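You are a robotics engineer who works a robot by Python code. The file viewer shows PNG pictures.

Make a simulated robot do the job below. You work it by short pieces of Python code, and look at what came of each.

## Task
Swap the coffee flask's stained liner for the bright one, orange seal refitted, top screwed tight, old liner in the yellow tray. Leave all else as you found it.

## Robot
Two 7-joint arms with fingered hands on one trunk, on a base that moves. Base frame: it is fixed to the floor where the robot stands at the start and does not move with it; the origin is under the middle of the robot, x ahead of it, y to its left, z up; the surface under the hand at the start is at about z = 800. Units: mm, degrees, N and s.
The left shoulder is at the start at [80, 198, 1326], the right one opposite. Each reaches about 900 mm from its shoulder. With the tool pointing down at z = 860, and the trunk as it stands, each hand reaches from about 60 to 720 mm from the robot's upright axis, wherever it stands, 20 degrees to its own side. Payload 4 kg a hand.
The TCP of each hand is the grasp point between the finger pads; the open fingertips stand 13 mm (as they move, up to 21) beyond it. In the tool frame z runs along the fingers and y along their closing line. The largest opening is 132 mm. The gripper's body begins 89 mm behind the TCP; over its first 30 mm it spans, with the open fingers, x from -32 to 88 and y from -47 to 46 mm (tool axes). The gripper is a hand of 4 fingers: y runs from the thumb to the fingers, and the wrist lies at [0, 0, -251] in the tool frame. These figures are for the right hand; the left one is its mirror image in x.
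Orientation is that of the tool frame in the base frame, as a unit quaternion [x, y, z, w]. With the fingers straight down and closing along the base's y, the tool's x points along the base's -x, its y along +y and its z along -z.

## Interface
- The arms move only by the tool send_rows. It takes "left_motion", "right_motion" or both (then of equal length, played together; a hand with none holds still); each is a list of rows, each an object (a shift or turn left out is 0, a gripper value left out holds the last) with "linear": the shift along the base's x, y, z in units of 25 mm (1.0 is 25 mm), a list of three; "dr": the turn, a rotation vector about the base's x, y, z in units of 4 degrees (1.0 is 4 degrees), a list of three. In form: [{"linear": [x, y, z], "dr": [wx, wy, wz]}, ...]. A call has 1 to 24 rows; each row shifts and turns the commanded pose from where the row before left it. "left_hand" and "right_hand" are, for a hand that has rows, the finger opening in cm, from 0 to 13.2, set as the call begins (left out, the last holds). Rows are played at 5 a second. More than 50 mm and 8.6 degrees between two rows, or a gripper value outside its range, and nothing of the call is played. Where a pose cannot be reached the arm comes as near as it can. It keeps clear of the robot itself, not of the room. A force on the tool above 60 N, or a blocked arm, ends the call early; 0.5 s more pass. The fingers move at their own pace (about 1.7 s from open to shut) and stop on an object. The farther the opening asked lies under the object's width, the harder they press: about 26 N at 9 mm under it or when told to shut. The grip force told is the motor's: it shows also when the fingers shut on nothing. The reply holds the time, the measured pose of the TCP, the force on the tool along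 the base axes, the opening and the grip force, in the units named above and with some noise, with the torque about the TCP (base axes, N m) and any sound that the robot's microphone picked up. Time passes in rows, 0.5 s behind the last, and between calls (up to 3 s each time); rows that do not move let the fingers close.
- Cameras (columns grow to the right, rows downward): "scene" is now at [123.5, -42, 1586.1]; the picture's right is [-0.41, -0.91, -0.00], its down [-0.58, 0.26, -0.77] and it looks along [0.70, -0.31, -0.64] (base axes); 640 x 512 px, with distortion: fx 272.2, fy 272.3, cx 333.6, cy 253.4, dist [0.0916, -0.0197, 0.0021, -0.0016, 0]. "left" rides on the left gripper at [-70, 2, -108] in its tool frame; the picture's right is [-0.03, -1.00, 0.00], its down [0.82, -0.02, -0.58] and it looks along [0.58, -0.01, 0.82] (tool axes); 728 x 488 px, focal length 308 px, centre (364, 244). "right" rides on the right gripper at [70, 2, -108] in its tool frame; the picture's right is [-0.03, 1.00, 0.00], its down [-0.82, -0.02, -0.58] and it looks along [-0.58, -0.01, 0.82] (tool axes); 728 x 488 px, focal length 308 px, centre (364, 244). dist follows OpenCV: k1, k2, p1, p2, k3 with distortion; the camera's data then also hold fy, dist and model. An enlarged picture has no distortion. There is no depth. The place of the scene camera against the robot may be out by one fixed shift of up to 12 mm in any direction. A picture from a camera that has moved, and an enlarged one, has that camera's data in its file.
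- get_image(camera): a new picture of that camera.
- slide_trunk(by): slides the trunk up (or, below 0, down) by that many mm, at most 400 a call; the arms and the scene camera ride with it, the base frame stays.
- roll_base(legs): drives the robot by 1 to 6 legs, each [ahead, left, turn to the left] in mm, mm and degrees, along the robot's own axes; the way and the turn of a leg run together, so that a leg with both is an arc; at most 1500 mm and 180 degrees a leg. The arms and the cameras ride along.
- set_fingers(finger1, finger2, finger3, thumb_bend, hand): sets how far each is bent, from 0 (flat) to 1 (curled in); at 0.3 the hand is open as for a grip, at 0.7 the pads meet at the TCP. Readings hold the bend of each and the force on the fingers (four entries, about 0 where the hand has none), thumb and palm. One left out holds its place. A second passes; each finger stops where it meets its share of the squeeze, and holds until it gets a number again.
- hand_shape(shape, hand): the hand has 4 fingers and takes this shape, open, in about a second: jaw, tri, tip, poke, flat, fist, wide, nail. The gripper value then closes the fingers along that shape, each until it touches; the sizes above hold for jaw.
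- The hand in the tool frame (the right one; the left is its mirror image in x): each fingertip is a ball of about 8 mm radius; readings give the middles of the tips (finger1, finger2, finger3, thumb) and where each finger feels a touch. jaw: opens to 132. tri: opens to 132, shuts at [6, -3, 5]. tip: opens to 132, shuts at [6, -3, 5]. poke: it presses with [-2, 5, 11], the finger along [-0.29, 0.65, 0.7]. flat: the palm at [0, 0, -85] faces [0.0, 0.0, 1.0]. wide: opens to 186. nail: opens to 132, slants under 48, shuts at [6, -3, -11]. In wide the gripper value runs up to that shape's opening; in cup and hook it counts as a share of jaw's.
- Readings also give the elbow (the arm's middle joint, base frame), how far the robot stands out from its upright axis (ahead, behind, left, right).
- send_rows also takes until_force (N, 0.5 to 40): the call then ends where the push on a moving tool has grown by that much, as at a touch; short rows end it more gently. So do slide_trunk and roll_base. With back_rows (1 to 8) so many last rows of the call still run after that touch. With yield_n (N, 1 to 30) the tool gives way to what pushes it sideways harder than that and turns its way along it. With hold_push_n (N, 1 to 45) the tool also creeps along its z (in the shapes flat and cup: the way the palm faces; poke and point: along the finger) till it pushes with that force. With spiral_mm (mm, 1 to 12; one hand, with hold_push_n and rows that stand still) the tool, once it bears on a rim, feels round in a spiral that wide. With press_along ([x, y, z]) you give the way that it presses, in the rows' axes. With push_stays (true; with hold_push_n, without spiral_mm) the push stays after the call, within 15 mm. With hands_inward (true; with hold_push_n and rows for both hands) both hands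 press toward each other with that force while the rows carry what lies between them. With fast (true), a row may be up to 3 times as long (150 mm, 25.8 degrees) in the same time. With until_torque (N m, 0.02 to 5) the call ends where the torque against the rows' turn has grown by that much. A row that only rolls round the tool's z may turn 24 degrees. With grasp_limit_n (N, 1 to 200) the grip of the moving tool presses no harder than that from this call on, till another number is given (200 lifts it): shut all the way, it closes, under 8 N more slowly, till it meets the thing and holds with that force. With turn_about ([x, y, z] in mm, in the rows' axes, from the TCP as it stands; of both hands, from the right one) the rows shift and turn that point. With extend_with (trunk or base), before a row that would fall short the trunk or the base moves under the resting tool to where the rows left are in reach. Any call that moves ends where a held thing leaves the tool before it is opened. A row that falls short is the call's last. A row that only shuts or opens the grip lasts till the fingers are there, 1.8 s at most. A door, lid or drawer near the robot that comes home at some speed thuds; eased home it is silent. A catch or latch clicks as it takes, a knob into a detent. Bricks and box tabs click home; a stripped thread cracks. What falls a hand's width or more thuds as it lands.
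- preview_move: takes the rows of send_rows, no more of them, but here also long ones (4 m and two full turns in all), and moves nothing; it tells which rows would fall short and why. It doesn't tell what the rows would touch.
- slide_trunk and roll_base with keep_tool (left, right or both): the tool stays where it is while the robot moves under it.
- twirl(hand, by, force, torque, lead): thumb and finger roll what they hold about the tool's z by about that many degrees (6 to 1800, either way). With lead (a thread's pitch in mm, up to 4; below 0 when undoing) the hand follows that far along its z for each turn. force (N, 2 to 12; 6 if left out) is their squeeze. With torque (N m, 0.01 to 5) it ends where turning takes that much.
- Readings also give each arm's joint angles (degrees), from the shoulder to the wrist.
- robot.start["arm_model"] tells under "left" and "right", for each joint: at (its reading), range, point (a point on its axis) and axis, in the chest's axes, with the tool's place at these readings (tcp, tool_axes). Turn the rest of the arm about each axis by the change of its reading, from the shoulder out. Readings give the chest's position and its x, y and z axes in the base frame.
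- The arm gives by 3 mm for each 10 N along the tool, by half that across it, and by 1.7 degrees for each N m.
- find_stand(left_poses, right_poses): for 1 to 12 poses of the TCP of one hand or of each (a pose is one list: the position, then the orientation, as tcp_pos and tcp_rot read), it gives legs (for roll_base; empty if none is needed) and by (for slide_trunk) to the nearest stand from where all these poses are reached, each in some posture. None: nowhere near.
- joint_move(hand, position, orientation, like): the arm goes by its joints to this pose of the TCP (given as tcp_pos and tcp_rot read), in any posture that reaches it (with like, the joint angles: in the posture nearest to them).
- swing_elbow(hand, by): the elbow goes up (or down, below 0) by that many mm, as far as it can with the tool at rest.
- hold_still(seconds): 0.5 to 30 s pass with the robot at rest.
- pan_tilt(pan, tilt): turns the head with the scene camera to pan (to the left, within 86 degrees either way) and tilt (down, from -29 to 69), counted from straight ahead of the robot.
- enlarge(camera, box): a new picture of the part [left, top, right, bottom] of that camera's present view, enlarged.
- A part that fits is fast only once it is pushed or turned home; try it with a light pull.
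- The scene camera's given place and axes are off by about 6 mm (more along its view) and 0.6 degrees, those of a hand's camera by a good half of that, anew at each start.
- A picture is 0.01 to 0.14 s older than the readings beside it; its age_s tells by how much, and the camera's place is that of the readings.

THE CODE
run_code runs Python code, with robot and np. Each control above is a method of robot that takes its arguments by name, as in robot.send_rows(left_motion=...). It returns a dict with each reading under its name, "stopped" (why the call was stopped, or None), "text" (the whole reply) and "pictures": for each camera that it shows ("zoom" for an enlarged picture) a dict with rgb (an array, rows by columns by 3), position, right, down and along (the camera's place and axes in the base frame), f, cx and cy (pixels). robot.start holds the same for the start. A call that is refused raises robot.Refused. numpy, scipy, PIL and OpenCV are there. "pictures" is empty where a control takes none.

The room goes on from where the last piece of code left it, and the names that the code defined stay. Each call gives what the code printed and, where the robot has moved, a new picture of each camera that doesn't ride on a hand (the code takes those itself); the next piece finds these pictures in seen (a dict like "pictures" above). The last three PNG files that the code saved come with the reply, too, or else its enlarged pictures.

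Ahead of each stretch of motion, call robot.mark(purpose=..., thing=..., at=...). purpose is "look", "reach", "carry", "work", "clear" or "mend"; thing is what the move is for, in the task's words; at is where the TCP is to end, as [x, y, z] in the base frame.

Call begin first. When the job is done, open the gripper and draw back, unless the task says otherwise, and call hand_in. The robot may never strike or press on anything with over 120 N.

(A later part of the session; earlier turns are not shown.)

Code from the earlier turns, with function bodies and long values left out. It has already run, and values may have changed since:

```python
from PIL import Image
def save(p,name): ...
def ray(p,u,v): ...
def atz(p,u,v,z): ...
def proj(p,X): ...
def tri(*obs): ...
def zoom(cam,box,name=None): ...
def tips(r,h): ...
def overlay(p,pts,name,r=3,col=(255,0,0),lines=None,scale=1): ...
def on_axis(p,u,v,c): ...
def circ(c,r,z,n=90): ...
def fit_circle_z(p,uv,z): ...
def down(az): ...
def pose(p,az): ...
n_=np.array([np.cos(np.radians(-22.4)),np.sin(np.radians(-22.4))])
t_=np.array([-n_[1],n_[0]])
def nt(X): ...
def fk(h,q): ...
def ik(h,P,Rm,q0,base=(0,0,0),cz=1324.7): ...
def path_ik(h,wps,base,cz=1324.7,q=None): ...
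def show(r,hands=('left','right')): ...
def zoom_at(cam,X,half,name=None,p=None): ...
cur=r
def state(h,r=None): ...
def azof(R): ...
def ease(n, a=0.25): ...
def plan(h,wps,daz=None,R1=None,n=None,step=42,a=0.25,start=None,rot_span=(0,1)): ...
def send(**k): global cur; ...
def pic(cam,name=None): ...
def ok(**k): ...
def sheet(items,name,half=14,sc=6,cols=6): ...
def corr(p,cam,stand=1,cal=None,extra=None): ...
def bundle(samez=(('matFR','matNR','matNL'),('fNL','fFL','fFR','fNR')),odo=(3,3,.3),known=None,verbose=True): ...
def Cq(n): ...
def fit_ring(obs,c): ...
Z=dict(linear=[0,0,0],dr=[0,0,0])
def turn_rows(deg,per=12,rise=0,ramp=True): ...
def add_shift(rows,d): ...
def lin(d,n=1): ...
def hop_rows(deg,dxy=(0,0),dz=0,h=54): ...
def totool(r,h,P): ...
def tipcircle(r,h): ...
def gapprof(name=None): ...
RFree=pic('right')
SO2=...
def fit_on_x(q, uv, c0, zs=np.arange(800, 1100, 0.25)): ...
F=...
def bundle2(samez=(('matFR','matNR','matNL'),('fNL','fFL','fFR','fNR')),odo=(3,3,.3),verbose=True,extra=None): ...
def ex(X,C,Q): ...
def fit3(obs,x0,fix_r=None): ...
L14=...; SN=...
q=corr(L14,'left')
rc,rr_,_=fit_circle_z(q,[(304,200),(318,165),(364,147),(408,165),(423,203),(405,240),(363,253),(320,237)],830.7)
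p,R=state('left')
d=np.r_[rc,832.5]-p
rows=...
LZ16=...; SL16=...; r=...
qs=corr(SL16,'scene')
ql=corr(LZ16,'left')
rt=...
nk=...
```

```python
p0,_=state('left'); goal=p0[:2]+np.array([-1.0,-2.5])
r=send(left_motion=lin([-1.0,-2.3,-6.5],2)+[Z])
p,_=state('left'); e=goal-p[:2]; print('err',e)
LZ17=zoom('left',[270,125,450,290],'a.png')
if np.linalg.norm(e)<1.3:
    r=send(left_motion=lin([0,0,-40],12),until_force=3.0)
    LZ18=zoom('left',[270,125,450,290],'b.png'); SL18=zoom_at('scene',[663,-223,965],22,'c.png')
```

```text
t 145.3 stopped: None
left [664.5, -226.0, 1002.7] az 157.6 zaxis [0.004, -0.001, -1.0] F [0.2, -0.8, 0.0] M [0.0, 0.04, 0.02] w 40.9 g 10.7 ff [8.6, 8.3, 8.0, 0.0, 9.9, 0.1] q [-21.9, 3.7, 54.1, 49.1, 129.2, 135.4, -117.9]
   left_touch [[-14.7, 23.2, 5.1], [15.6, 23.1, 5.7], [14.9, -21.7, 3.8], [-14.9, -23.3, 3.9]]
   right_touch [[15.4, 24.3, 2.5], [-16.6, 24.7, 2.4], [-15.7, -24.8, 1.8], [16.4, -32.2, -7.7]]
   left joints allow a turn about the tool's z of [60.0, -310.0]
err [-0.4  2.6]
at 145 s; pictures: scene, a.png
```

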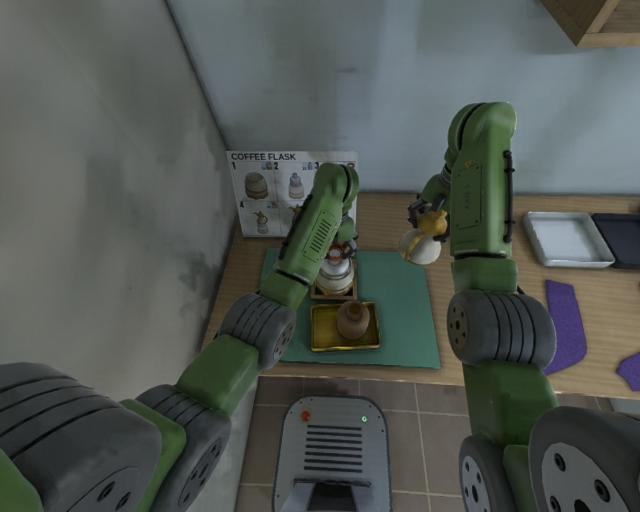

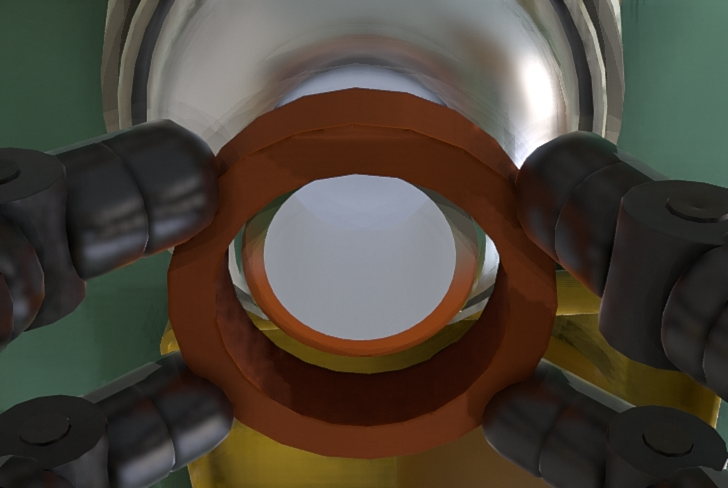

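```python
ql=corr(LZ17,'left'); p,_=state('left')
a=fit_circle_z(ql,[(232,285),(260,335),(310,365),(365,374),(420,365),(470,335),(497,285)],p[2]-13)
b=fit_circle_z(ql,[(263,255),(275,213),(275,296),(312,330),(360,340),(408,330),(444,297),(456,255),(443,213)],986)
e=b[0]-a[0]; print(a,b,e)
if np.linalg.norm(e)<2:
    rows=lin([0.5*e[0],0.5*e[1],-2],1)+lin([0,0,-40],12)
    r=send(left_motion=rows,until_force=3.0)
    LZ18=zoom('left',[270,125,450,290],'b.png'); SL18=zoom_at('scene',[663,-223,965],22,'c.png')
```

```text
(array([ 664.4, -222.7]), np.float64(20.9), np.float64(0.2)) (array([ 663.4, -221.4]), np.float64(15.1), np.float64(0.07)) [-1.   1.3]
t 148.5 stopped: stopped in row 13 (left hand): the force on the tool changed by as much as was asked; the commanded pose now lies on the row's line, as far along as the tool got
left [661.9, -226.6, 967.2] az 157.7 zaxis [0.004, -0.001, -1.0] F [0.7, 1.1, 0.1] M [0.03, 0.04, 0.0] w 40.7 g 9.7 ff [9.3, 9.1, 7.7, 0.1, 9.4, 0.1] q [-22.3, 4.4, 48.1, 50.3, 133.7, 128.6, -113.0]
   left_touch [[-15.2, 23.5, 5.1], [15.2, 22.6, 4.8], [15.0, -22.5, 5.6], [-16.0, -23.2, 3.4]]
   right_touch [[16.6, 24.7, 2.3], [-15.7, 24.1, 2.1], [-16.0, -25.3, 1.4], [15.3, -31.9, -7.6]]
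   left joints allow a turn about the tool's z of [60.0, -290.0]
   stopped in row 13 (left hand) the force on the tool changed by as much as was asked; the commanded pose now lies on the row's line, as far along as the tool got
at 148 s; pictures: scene, b.png, c.png
```

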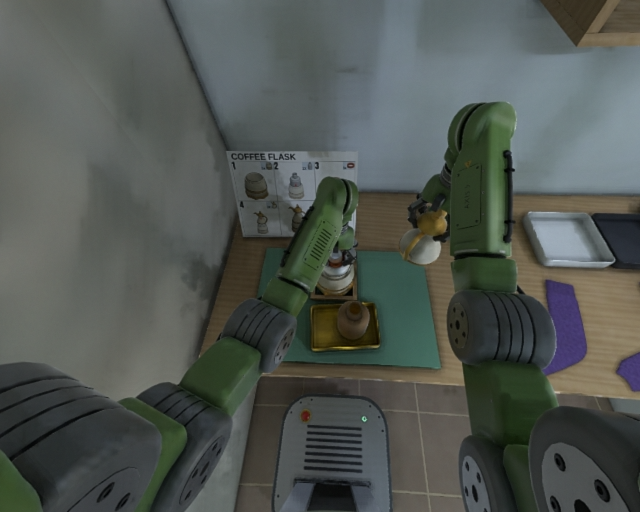

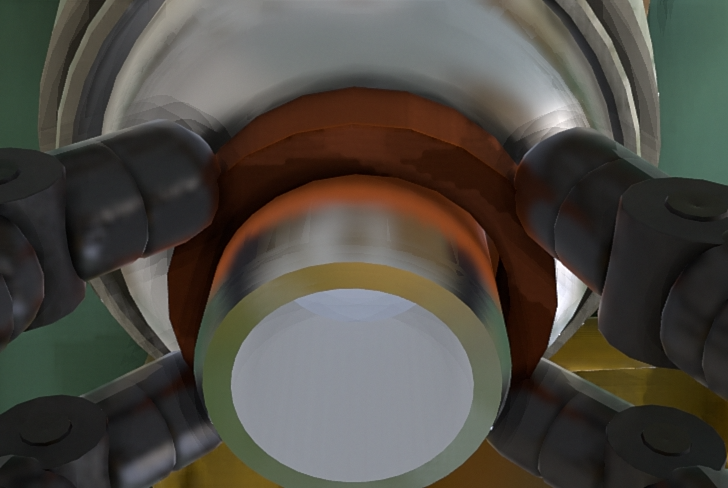

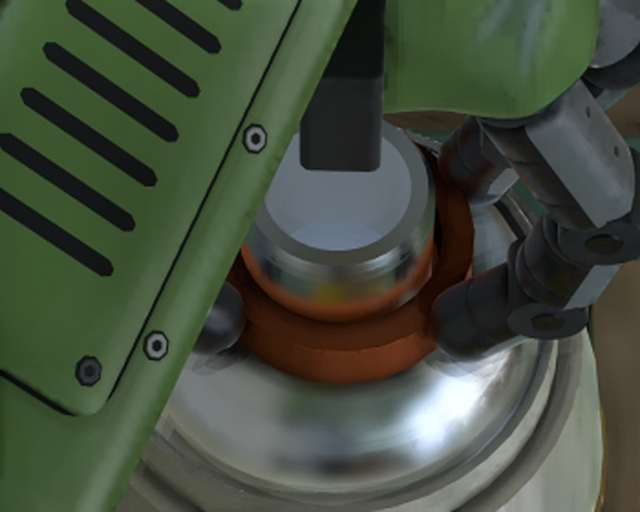

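```python
lw=690*n_+255*t_; print(lw)
robot.mark(purpose='clear',thing='orange seal',at=[float(lw[0]),float(lw[1]),1050])
rowsL=[Z,Z]+plan('left',[[662.5,-225,1000],[672,-195,1028],[lw[0],lw[1],1050]],R1=down(240),step=30,rot_span=(0.22,1),a=0.2)
print(len(rowsL))
if ok(left_motion=rowsL):
    r=send(left_motion=rowsL,left_hand=7.6,grasp_limit_n=200); curLW=cur
    LW=pic('left','a.png'); SN2=zoom_at('scene',[662,-222,950],22,'b.png'); RW=pic('right','c.png')
```

```text
[735.1 -27.2]
17
PREVIEW: every row is in reach
t 154.1 stopped: None
left [735.2, -27.1, 1049.0] az 240.2 zaxis [-0.002, -0.004, -1.0] F [-0.1, -0.7, 0.5] M [0.0, 0.0, 0.03] w 76.1 g 0.2 ff [0.0, 0.0, 0.1, 0.0, 0.0, 0.0] q [4.5, -7.4, 63.9, 59.3, 113.6, 155.7, -77.6]
   right_touch [[15.9, 24.1, 1.4], [-16.1, 23.3, 2.3], [-15.9, -24.9, 2.5], [16.1, -31.8, -8.4]]
   left joints allow a turn about the tool's z of [110.0, -250.0]
at 154 s; pictures: scene, a.png, b.png, c.png
```

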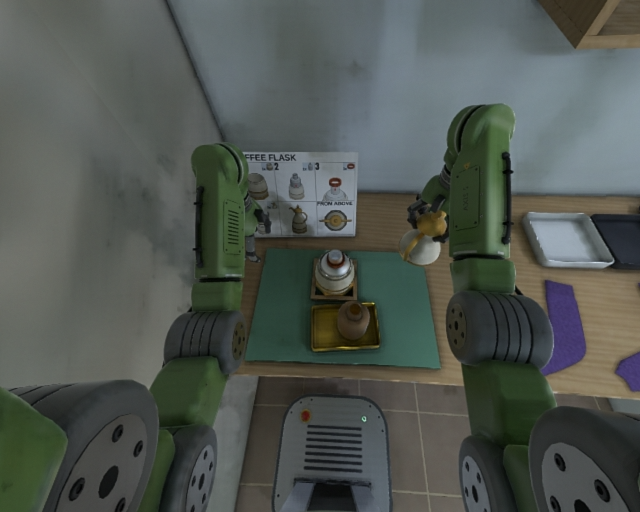

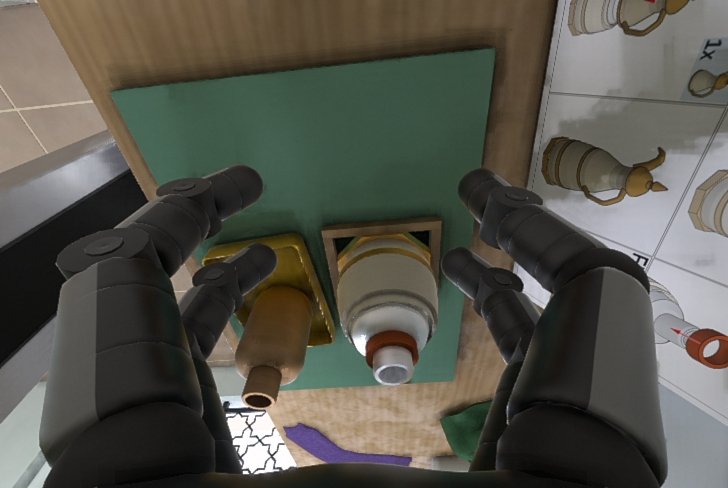

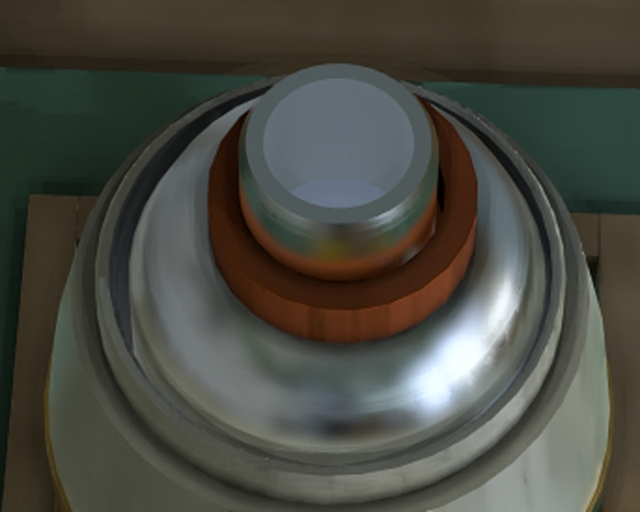

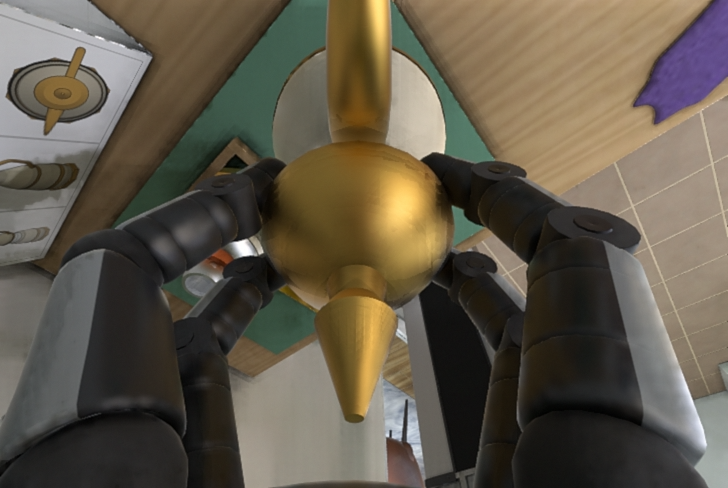

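```python
robot.mark(purpose='carry',thing='coffee flask top',at=[663,-223,1040])
rows=plan('right',[[630,-330,1114],[659,-235,1112],[663,-223,1092],[663,-223,1058]],R1=down(273),step=28,rot_span=(0,0.75))+[Z]
print(len(rows))
if ok(right_motion=rows):
    r=send(right_motion=rows); curA=cur
    RA=pic('right'); LA=zoom('left',[300,260,490,470],'a.png'); SA=zoom_at('scene',[662,-222,950],32,'b.png')
    a=np.array(RFree['rgb']).astype(float); b=np.array(RA['rgb']).astype(float)
    im=np.stack([a.mean(2),b.mean(2),b.mean(2)],2)[0:440,230:490].astype(np.uint8)
    Image.fromarray(im).resize((520,880),Image.BICUBIC).save('c.png')
```

```text
15
PREVIEW: every row is in reach
t 157.6 stopped: None
right [662.8, -222.9, 1055.2] az 272.9 zaxis [0.0, -0.003, -1.0] F [0.0, 0.1, -1.6] M [-0.02, -0.01, 0.01] w 47.1 g 20.2 ff [18.6, 17.5, 18.4, 0.0, 15.6, 0.1] q [-26.3, 7.1, 61.5, 41.3, 124.9, 141.4, -54.9]
   right_touch [[16.5, 24.2, 2.7], [-15.5, 23.7, 1.8], [-15.8, -25.1, 2.1], [15.2, -32.5, -8.4]]
   right joints allow a turn about the tool's z of [240.0, -130.0]
at 158 s; pictures: scene, a.png, b.png, c.png
```

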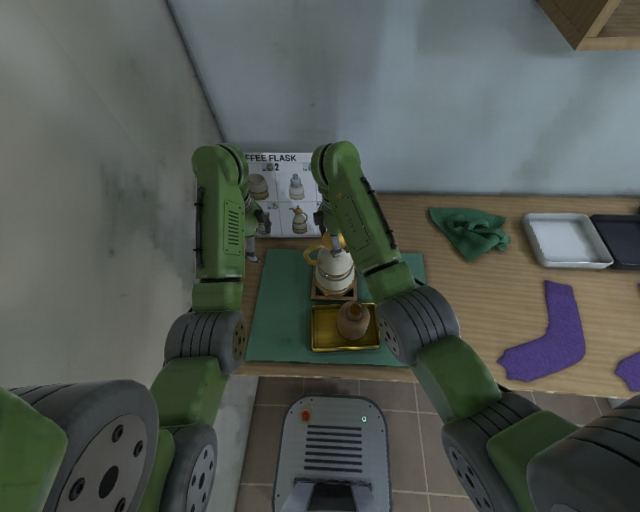

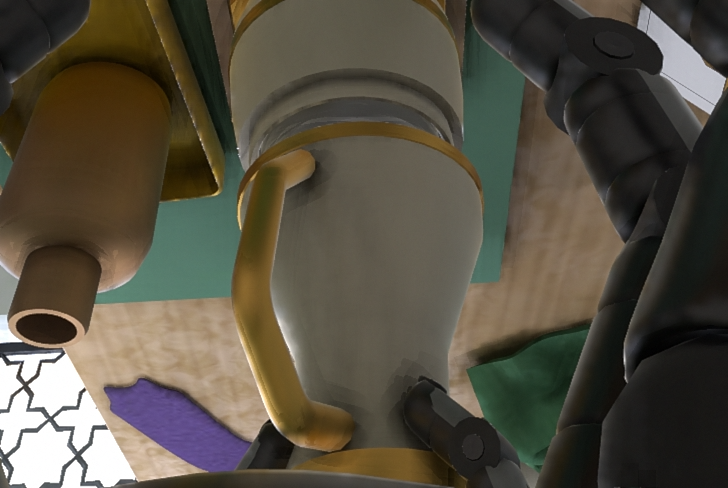

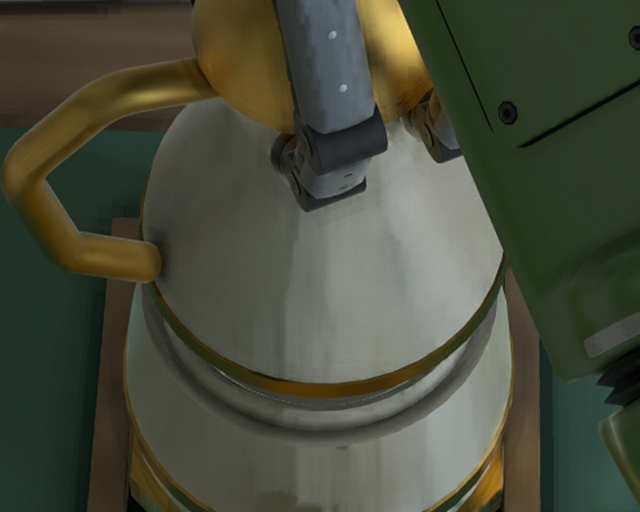

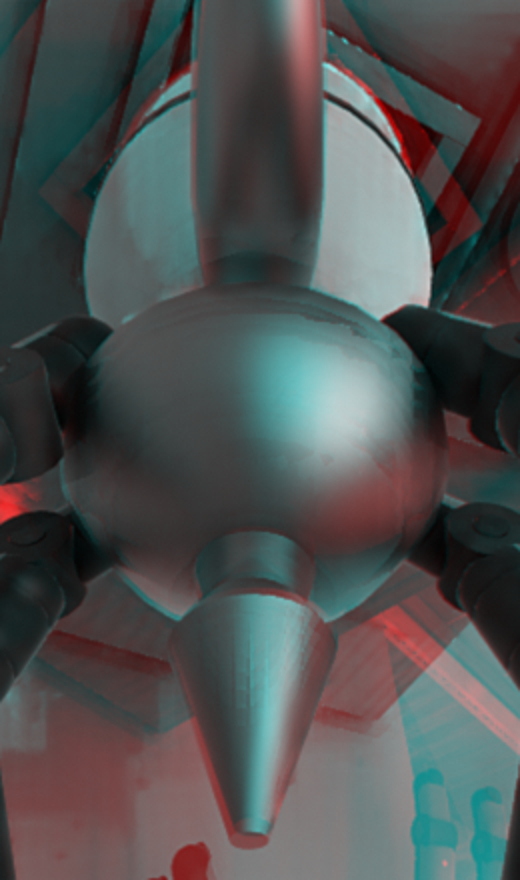

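```python
LA2=zoom('left',[340,275,440,342],'a.png'); SA2=zoom_at('scene',[625,-208,935],24,'b.png')
qs=corr(SA,'scene'); ql=corr(LA,'left')
print('rim',fit3([(qs,[(165,315),(200,357),(255,389),(320,398),(390,389),(450,355),(490,297)]),(ql,[(238,195),(262,158),(310,130),(365,122),(420,131),(462,157),(483,200)])],[664,-223,950,55.5]))
print('shoulder',fit3([(qs,[(143,305),(175,375),(240,425),(320,442),(400,425),(465,375),(497,310)]),(ql,[(243,140),(270,100),(310,78),(360,69),(410,78),(445,103),(463,135)])],[664,-223,925,55]))
```

```text
rim (array([ 663.5, -224.2,  957.2,   55.3]), np.float64(0.82))
shoulder (array([ 663.4, -223.6,  926. ,   54.3]), np.float64(0.61))
at 158 s; pictures: a.png, b.png
```

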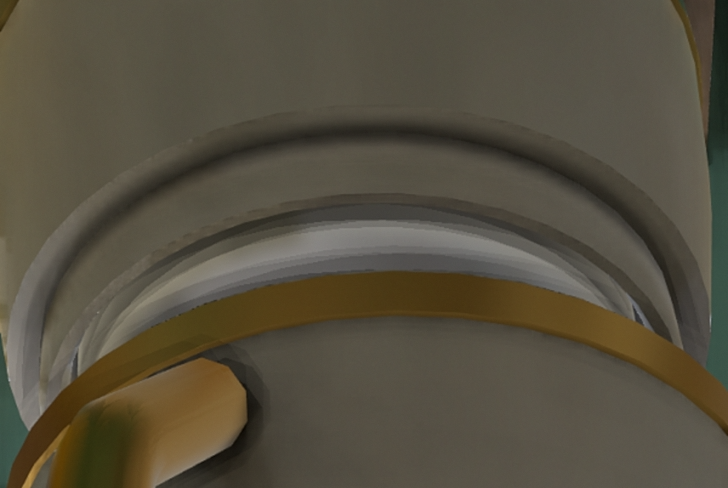

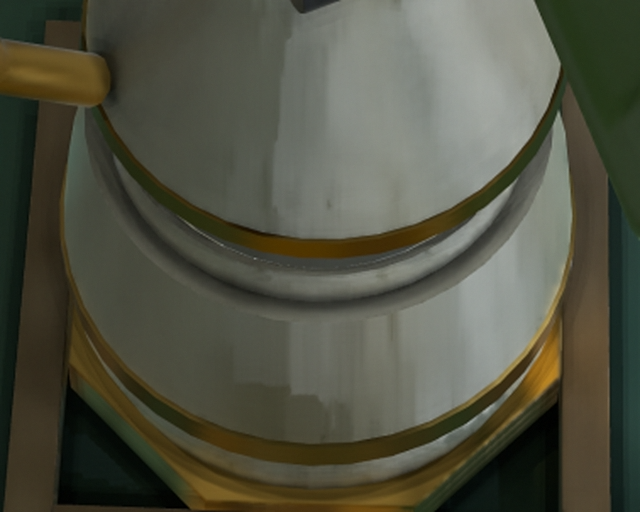

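```python
r=send(right_motion=lin([0,0.3,-30],12),until_force=4.0); curB=cur
LB=zoom('left',[340,275,440,342],'a.png'); SB2=zoom_at('scene',[625,-208,935],24,'b.png'); print(gapprof())
```

```text
t 160.2 stopped: stopped in row 11 (right hand): the force on the tool changed by as much as was asked; the commanded pose now lies on the row's line, as far along as the tool got
right [666.5, -224.6, 1038.1] az 272.9 zaxis [0.001, -0.001, -1.0] F [-0.2, -0.7, -1.7] M [0.02, 0.02, 0.0] w 46.8 g 20.1 ff [19.0, 17.7, 19.1, 0.0, 15.5, 0.0] q [-26.3, 7.6, 57.9, 42.8, 127.4, 138.2, -52.6]
   right_touch [[16.3, 23.5, 1.5], [-15.5, 24.4, 1.8], [-16.1, -23.7, 2.0], [16.8, -31.9, -8.7]]
   right joints allow a turn about the tool's z of [240.0, -130.0]
   stopped in row 11 (right hand) the force on the tool changed by as much as was asked; the commanded pose now lies on the row's line, as far along as the tool got
(4358.6, [119, 143, 334, 361, 388, 419, 430, 470], [4.57, 36.37, 5.14, 5.14, 5.9, 2.09, 7.62])
at 160 s; pictures: scene, a.png, b.png
```

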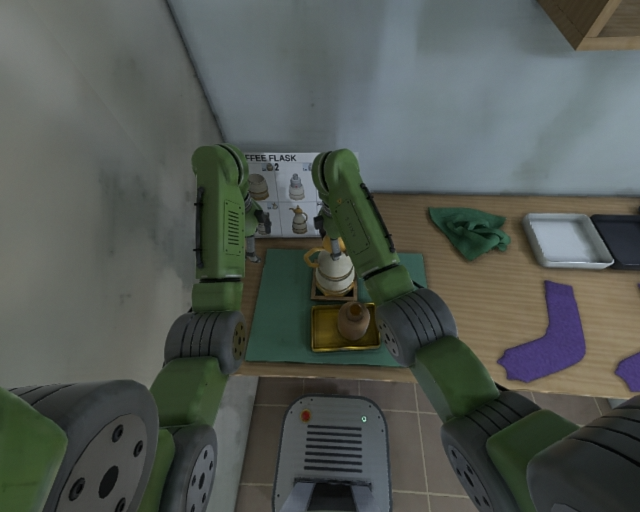

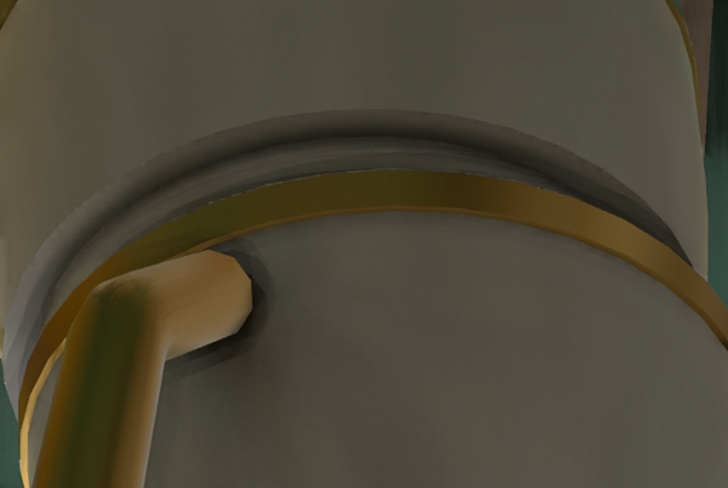

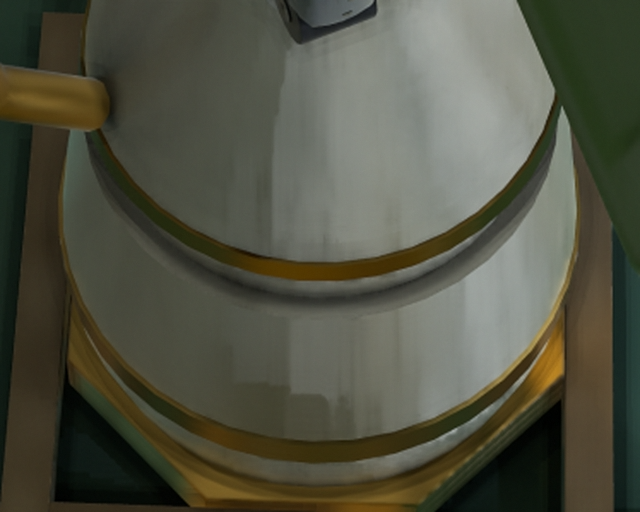

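```python
qs=corr(SB2,'scene'); ql=corr(LB,'left')
a=fit3([(qs,[(100,165),(150,221),(230,266),(325,280),(410,266),(490,220),(545,150)]),(ql,[(30,355),(100,272),(200,208),(300,177),(400,169),(500,180),(600,211),(700,276)])],[664,-223,940,55.5],55.3)
b=fit3([(qs,[(100,200),(160,268),(240,308),(320,318),(400,307),(480,263),(540,190)]),(ql,[(20,285),(80,210),(180,146),(280,117),(370,109),(470,121),(570,158),(660,222)])],[664,-223,925,54.5],54.4)
print(a,b,a[0]-b[0],cur['chest position'],curA['chest position'])
```

```text
(array([ 665.5, -223.6,  938.8,   55.2]), np.float64(0.41)) (array([ 661.8, -222.1,  926. ,   54.4]), np.float64(0.4)) [ 3.6 -1.5 12.8  0.8] [180.6, -36.4, 1432.5] [179.1, -35.2, 1432.7]
at 160 s; pictures: none, as the robot has not moved
```

```python
robot.mark(purpose='carry',thing='coffee flask top',at=[663,-223,1033])
r=send(right_motion=lin([-3.4,1.4,0.5],2)+[Z])
LB=zoom('left',[340,275,440,342],'a.png'); SB2=zoom_at('scene',[625,-208,935],24,'b.png'); print(gapprof(),cur['chest position'])
```

```text
t 162.1 stopped: None
right [659.6, -222.3, 1038.4] az 272.9 zaxis [0.003, -0.003, -1.0] F [-0.2, -0.1, -2.0] M [-0.02, 0.01, 0.04] w 46.8 g 19.1 ff [19.0, 17.3, 18.5, 0.0, 15.0, 0.0] q [-26.6, 6.1, 59.0, 43.6, 126.8, 138.8, -52.7]
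   right_touch [[16.3, 23.9, 2.0], [-15.7, 23.7, 1.9], [-15.7, -24.0, 2.6], [16.2, -30.9, -8.6]]
   right joints allow a turn about the tool's z of [240.0, -130.0]
(4358.6, [144, 168, 332, 359, 386, 417, 427, 465, 466, 467, 469, 470], [4.57, 31.23, 5.14, 5.14, 5.9, 1.9, 7.24, 0.19, 0.19, 0.38, 0.19]) [179.3, -37.1, 1433.4]
at 162 s; pictures: scene, a.png, b.png
```

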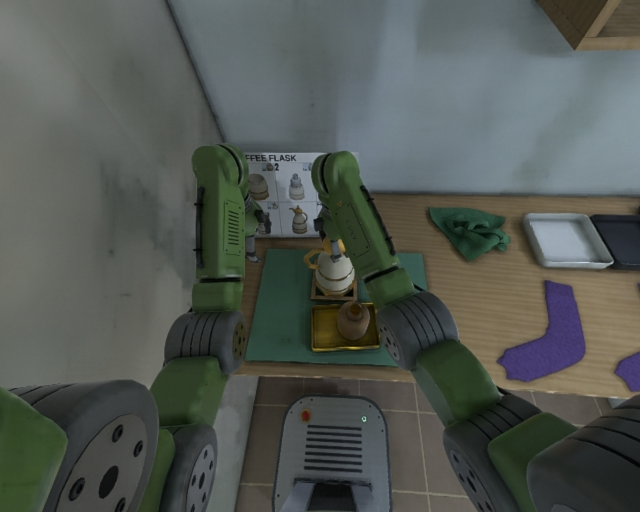

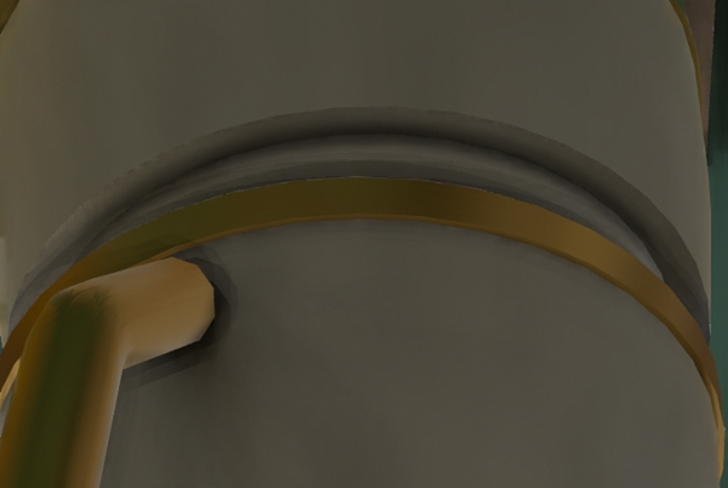

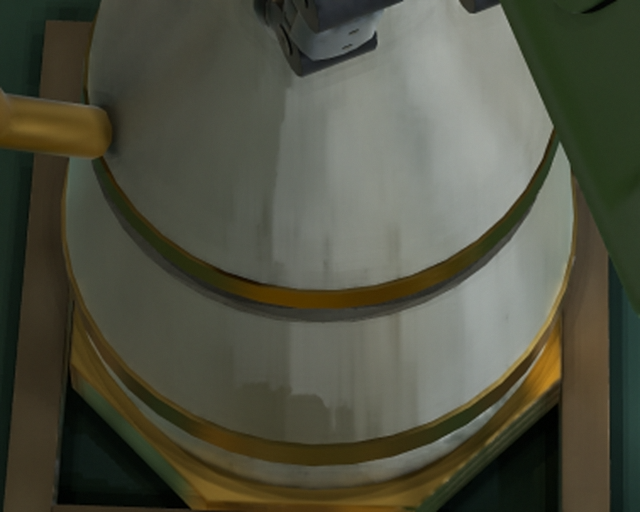

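```python
qs=corr(SB2,'scene'); ql=corr(LB,'left')
a=fit3([(qs,[(102,186),(150,247),(230,294),(325,309),(410,295),(490,247),(545,172)]),(ql,[(30,311),(100,250),(200,203),(300,180),(370,177),(470,187),(570,222),(660,282),(712,362)])],[664,-223,940,55.5],55.3)
b=fit3([(qs,[(130,237),(180,281),(250,312),(320,321),(400,310),(470,272)]),(ql,[(20,283),(80,208),(180,144),(280,115),(370,107),(470,119),(570,156),(660,220)])],[664,-223,925,54.5],54.4)
print(a,b,a[0]-b[0])
e=(b[0]-a[0])[:2]
r=send(right_motion=lin([e[0],e[1],0],2)+[Z])
LB=zoom('left',[340,275,440,342],'a.png'); SB2=zoom_at('scene',[625,-208,935],24,'b.png'); print(gapprof(),cur['chest position'])
```

```text
(array([ 659.6, -221.7,  938.8,   55. ]), np.float64(0.35)) (array([ 661.8, -221.6,  925.6,   54. ]), np.float64(0.68)) [-2.2 -0.1 13.3  1. ]
t 163.2 stopped: None
right [662.6, -221.5, 1037.4] az 272.9 zaxis [0.003, -0.003, -1.0] F [-0.4, 0.1, -1.6] M [-0.03, 0.01, -0.01] w 46.8 g 19.7 ff [18.9, 17.3, 18.3, 0.0, 15.0, 0.0] q [-26.5, 7.1, 58.0, 43.2, 127.3, 138.2, -52.3]
   right_touch [[16.0, 24.3, 2.6], [-16.6, 23.2, 2.4], [-15.9, -24.2, 1.8], [16.1, -31.5, -9.0]]
   right joints allow a turn about the tool's z of [240.0, -130.0]
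(4358.6, [130, 154, 331, 358, 386, 417, 427, 466, 468, 470], [4.57, 33.71, 5.14, 5.33, 5.9, 1.9, 7.43, 0.38, 0.38]) [179.3, -37.0, 1433.4]
at 163 s; pictures: scene, a.png, b.png
```

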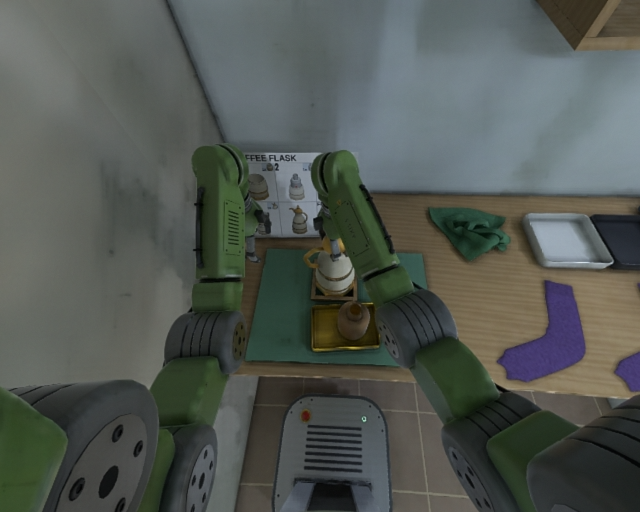

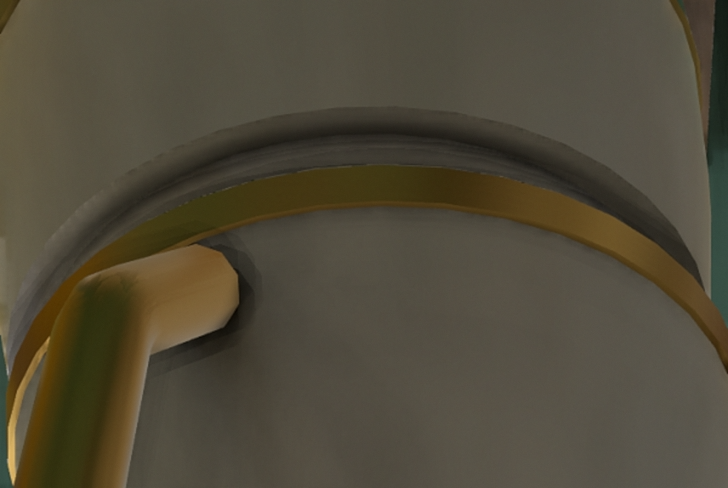

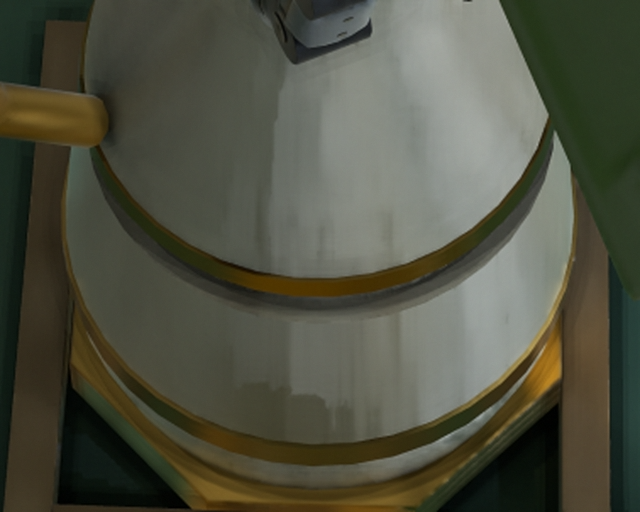

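```python
robot.mark(purpose='work',thing='coffee flask top',at=[662.5,-222,1033])
r=send(right_motion=[Z]*5,hold_push_n=4); curC=cur
LB=zoom('left',[340,275,440,342],'a.png'); SB2=zoom_at('scene',[625,-208,935],24,'b.png'); print(gapprof(),cur['chest position'])
```

```text
t 164.7 stopped: None
right [662.9, -223.8, 1032.4] az 272.8 zaxis [-0.0, 0.003, -1.0] F [-0.9, -2.4, 2.6] M [0.09, 0.18, -0.07] w 47.0 g 20.5 ff [19.2, 16.0, 18.2, 0.1, 17.0, 0.0] q [-26.4, 7.4, 57.0, 43.3, 127.9, 137.4, -51.8]
   left_mean force [0.12, -0.01, 0.11]
   right_mean force [-0.31, -1.38, 0.17]
   right_touch [[16.1, 23.7, 2.1], [-16.1, 22.9, 2.0], [-15.9, -23.7, 1.6], [16.1, -31.5, -9.0]]
   right joints allow a turn about the tool's z of [240.0, -130.0]
(4358.6, [145, 169, 331, 358, 379, 380, 385, 416, 425, 469], [4.57, 30.85, 5.14, 4.0, 0.19, 0.95, 5.9, 1.71, 8.38]) [177.6, -36.2, 1433.3]
at 165 s; pictures: scene, a.png, b.png
```

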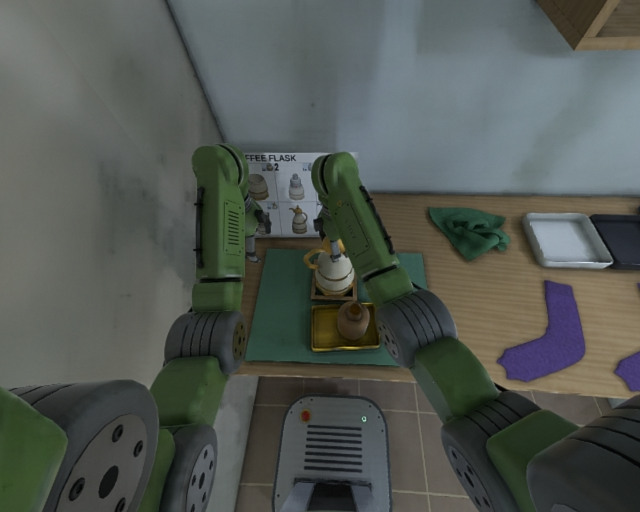

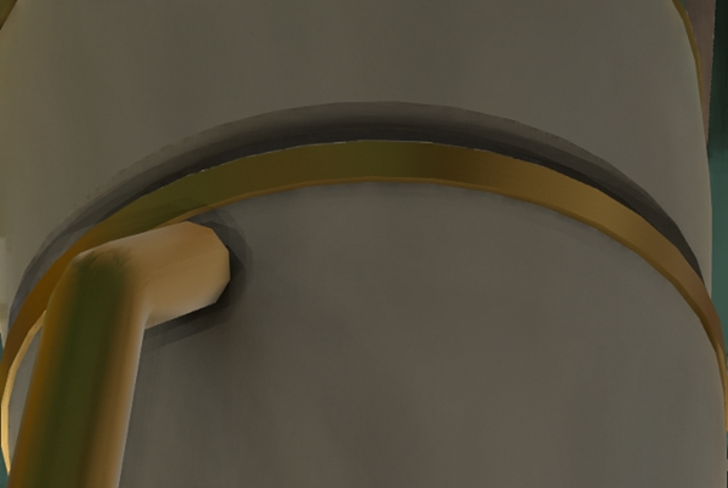

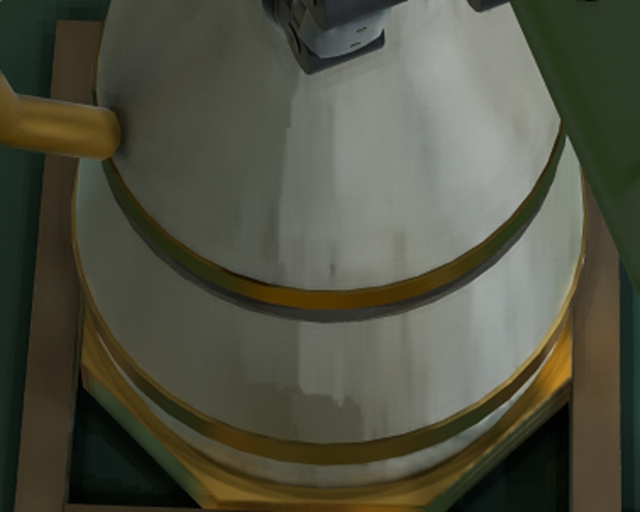

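```python
cc,rr=tipcircle(cur,'right'); p,R=state('right'); off=R.apply([*cc,0]); print(cc,p+off)
rows=turn_rows(-236,per=16)
print(len(rows))
if ok(right_motion=rows):
    r=send(right_motion=rows,turn_about=[float(off[0]),float(off[1]),0],hold_push_n=3,until_torque=0.8)
    LB=zoom('left',[340,275,440,342],'a.png'); SB2=zoom_at('scene',[625,-208,935],24,'b.png'); print(gapprof()); pic('right','c.png')
```

```text
[ 1.7 -0.9] [ 663.9 -225.5 1032.4]
18
PREVIEW: every row is in reach
t 168.8 stopped: None
right [662.9, -224.2, 1029.7] az 37.3 zaxis [-0.001, -0.003, -1.0] F [1.2, 1.8, 1.0] M [-0.11, -0.01, 0.0] w 47.0 g 20.1 ff [18.5, 16.2, 18.2, 0.0, 16.6, 0.0] q [-26.1, 25.7, 12.4, 79.9, 105.7, 163.8, 161.3]
   right_touch [[16.6, 23.9, 2.4], [-16.3, 23.6, 2.4], [-16.3, -23.7, 1.7], [15.9, -32.2, -9.0]]
   right joints allow a turn about the tool's z of [10.0, -360.0]
(4358.6, [150, 174, 332, 359, 381, 384, 386, 417, 430, 467], [4.57, 30.09, 5.14, 4.19, 0.57, 0.38, 5.9, 2.48, 7.05])
at 169 s; pictures: scene, a.png, b.png, c.png
```

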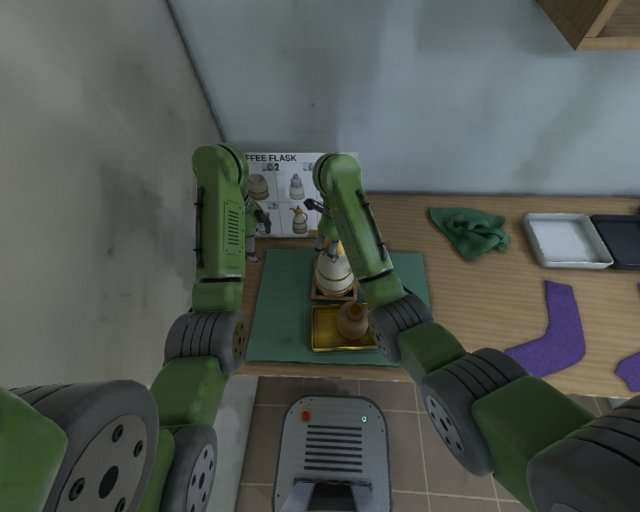

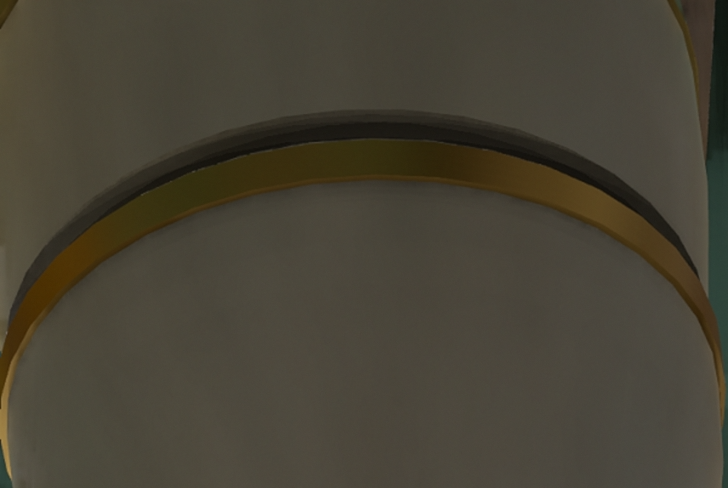

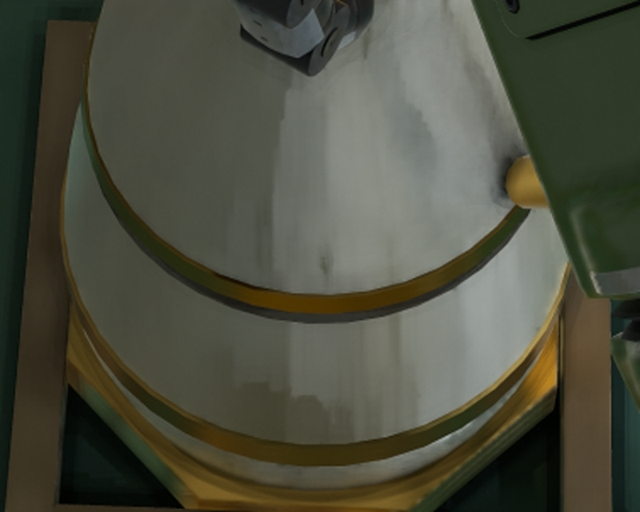

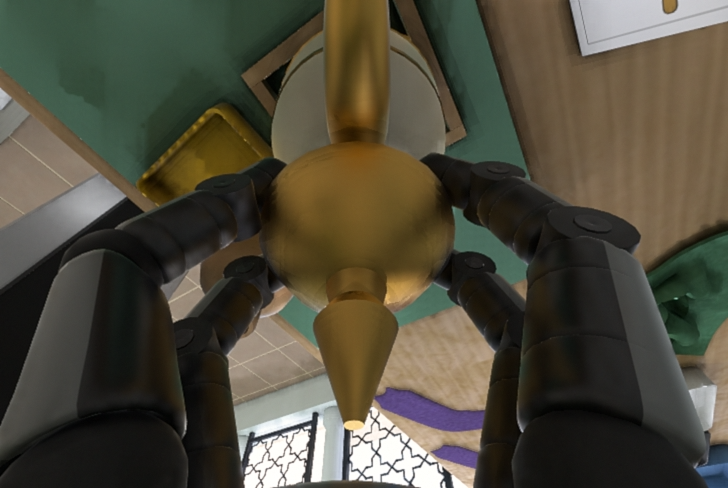

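```python
p,_=state('right')
rows=hop_rows(358,(663.0-p[0],-223.5-p[1]),6.0,h=64)
robot.mark(purpose='reach',thing='coffee flask top',at=[663,-223.5,1035])
if ok(right_motion=rows):
    r=send(right_motion=rows,right_hand=9.6)
    R20=pic('right','a.png')
```

```text
PREVIEW: every row is in reach
t 175.5 stopped: None
right [664.2, -225.9, 1036.1] az 35.2 zaxis [-0.004, 0.005, -1.0] F [0.2, 0.5, 0.7] M [-0.02, 0.01, -0.01] w 94.1 g 0.1 ff [0.0, 0.1, 0.0, 0.0, 0.1, 0.0] q [-26.1, 5.8, 85.1, 3.5, 141.5, 115.9, -160.9]
   right joints allow a turn about the tool's z of [360.0, -10.0]
at 175 s; pictures: scene, a.png
```

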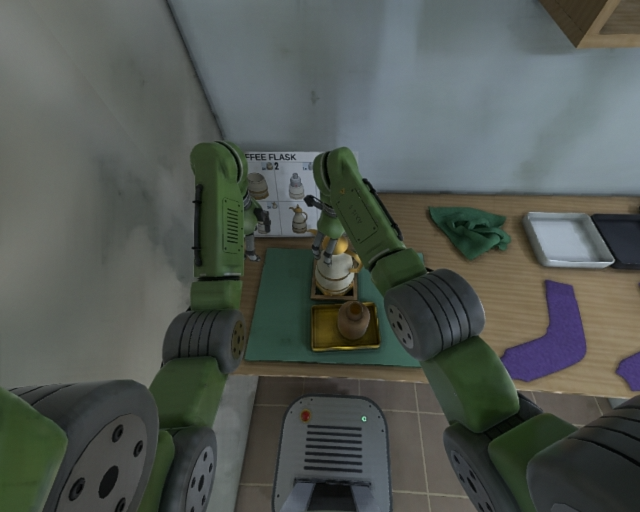

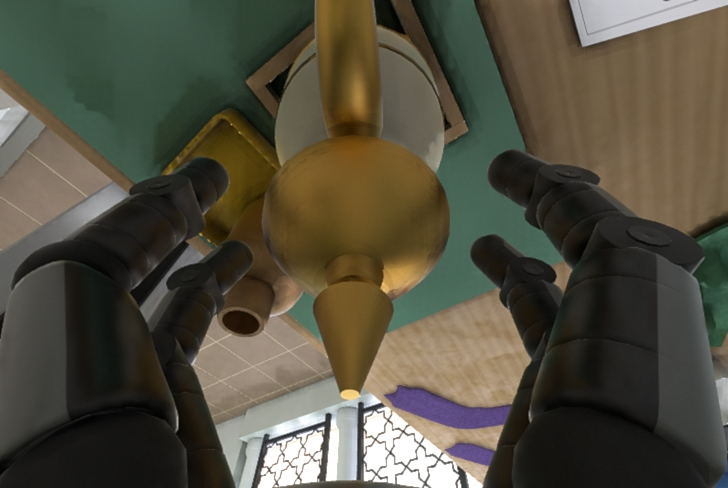

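```python
r=send(right_motion=[Z]*5,right_hand=4.0)
cc,rr=tipcircle(cur,'right'); p,R=state('right'); off=R.apply([*cc,0]); print(r['right_fingertips'],cc,p+off); pic('right','a.png')
robot.mark(purpose='work',thing='coffee flask top',at=[663,-223.5,1032])
rows=turn_rows(-358,per=20); print(len(rows))
if ok(right_motion=rows):
    r=send(right_motion=rows,turn_about=[float(off[0]),float(off[1]),0],hold_push_n=2,until_torque=0.7)
    LB=zoom('left',[340,275,440,342],'b.png'); print(gapprof()); pic('right','c.png')
```

```text
t 178.5 stopped: None
right [663.2, -224.8, 1033.9] az 35.2 zaxis [-0.001, -0.003, -1.0] F [0.3, 0.3, -2.1] M [-0.14, -0.03, 0.03] w 46.6 g 18.2 ff [17.7, 15.6, 16.4, 0.0, 14.9, 0.0] q [-26.3, 5.4, 85.5, 3.6, 141.3, 115.9, -160.7]
   left_mean force [0.01, -0.11, -0.02]
   right_mean force [-0.17, 0.18, -0.4]
   right_touch [[15.4, 24.0, 2.5], [-15.7, 23.5, 3.3], [-16.0, -24.8, 3.1], [17.2, -32.0, -7.3]]
   right joints allow a turn about the tool's z of [360.0, -10.0]
[[18.5, 27.6, 4.7], [-18.2, 26.5, 3.7], [-17.9, -28.9, 4.0], [18.6, -31.2, 4.8]] [ 1.6 -1.5] [ 663.6 -222.7 1033.9]
22
PREVIEW: every row is in reach
t 183.4 stopped: None
right [663.4, -224.8, 1026.5] az 36.8 zaxis [-0.004, -0.001, -1.0] F [-0.6, -1.3, 3.7] M [-0.13, -0.06, 0.1] w 46.2 g 18.6 ff [17.1, 16.3, 17.4, 0.1, 14.8, 0.0] q [-26.3, 18.8, 27.7, 68.9, 113.5, 155.2, 169.7]
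   right_touch [[16.8, 22.0, 2.5], [-16.4, 21.8, 2.3], [-16.0, -23.8, 1.4], [17.8, -32.6, -9.5]]
   right joints allow a turn about the tool's z of [10.0, -360.0]
(4358.6, [165, 189, 340, 367, 395, 425, 438, 473], [4.57, 28.75, 5.14, 5.33, 5.71, 2.48, 6.66])
at 183 s; pictures: scene, a.png, b.png, c.png
```

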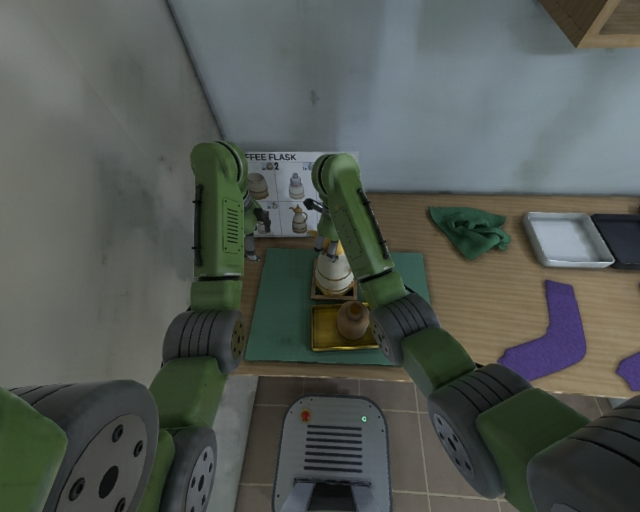

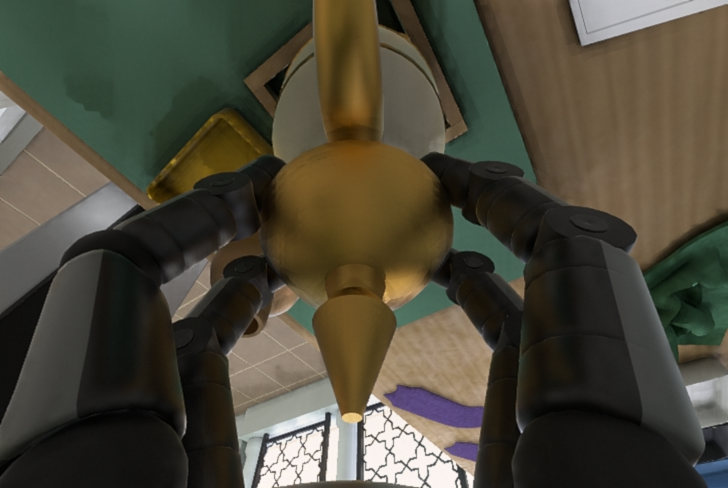

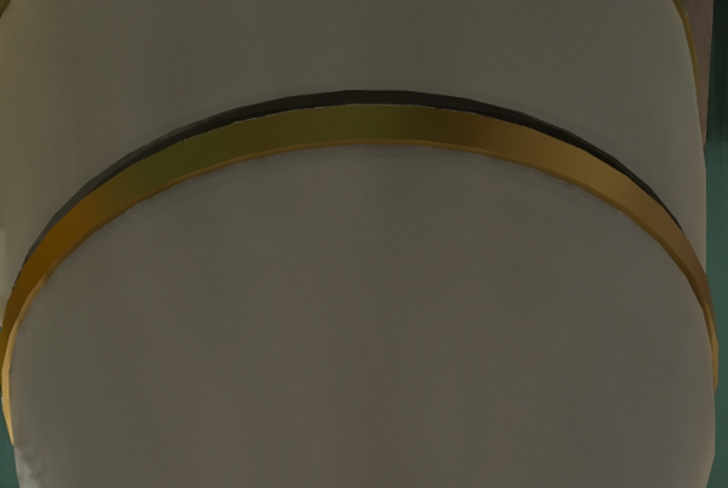

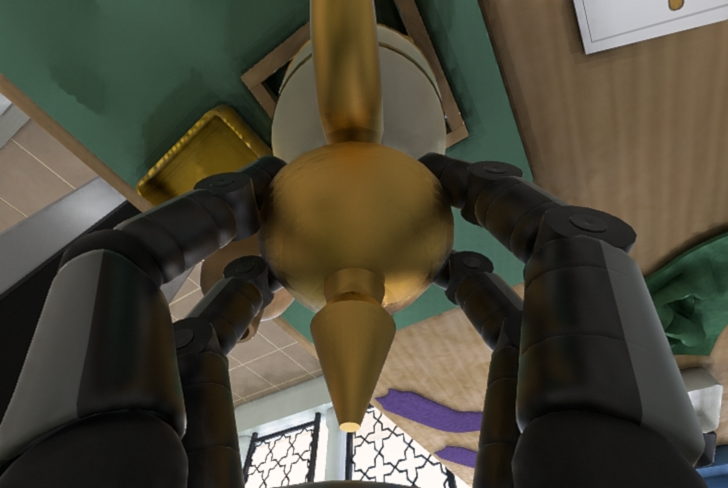

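```python
p,_=state('right')
rows=hop_rows(360,(-0.3,1.0),9.5,h=66)
robot.mark(purpose='reach',thing='coffee flask top',at=[663,-223.5,1035])
if ok(right_motion=rows):
    r=send(right_motion=rows,right_hand=9.6)
    R21=pic('right','a.png')
```

```text
PREVIEW: every row is in reach
t 190.7 stopped: None
right [663.0, -222.2, 1034.3] az 37.1 zaxis [-0.004, 0.001, -1.0] F [-0.6, 0.6, 1.1] M [-0.01, -0.01, 0.02] w 92.4 g 0.1 ff [0.0, 0.0, 0.0, 0.1, 0.0, 0.0] q [-26.3, 6.0, 85.0, 3.8, 141.0, 116.7, -163.1]
   right joints allow a turn about the tool's z of [360.0, -10.0]
at 191 s; pictures: scene, a.png
```

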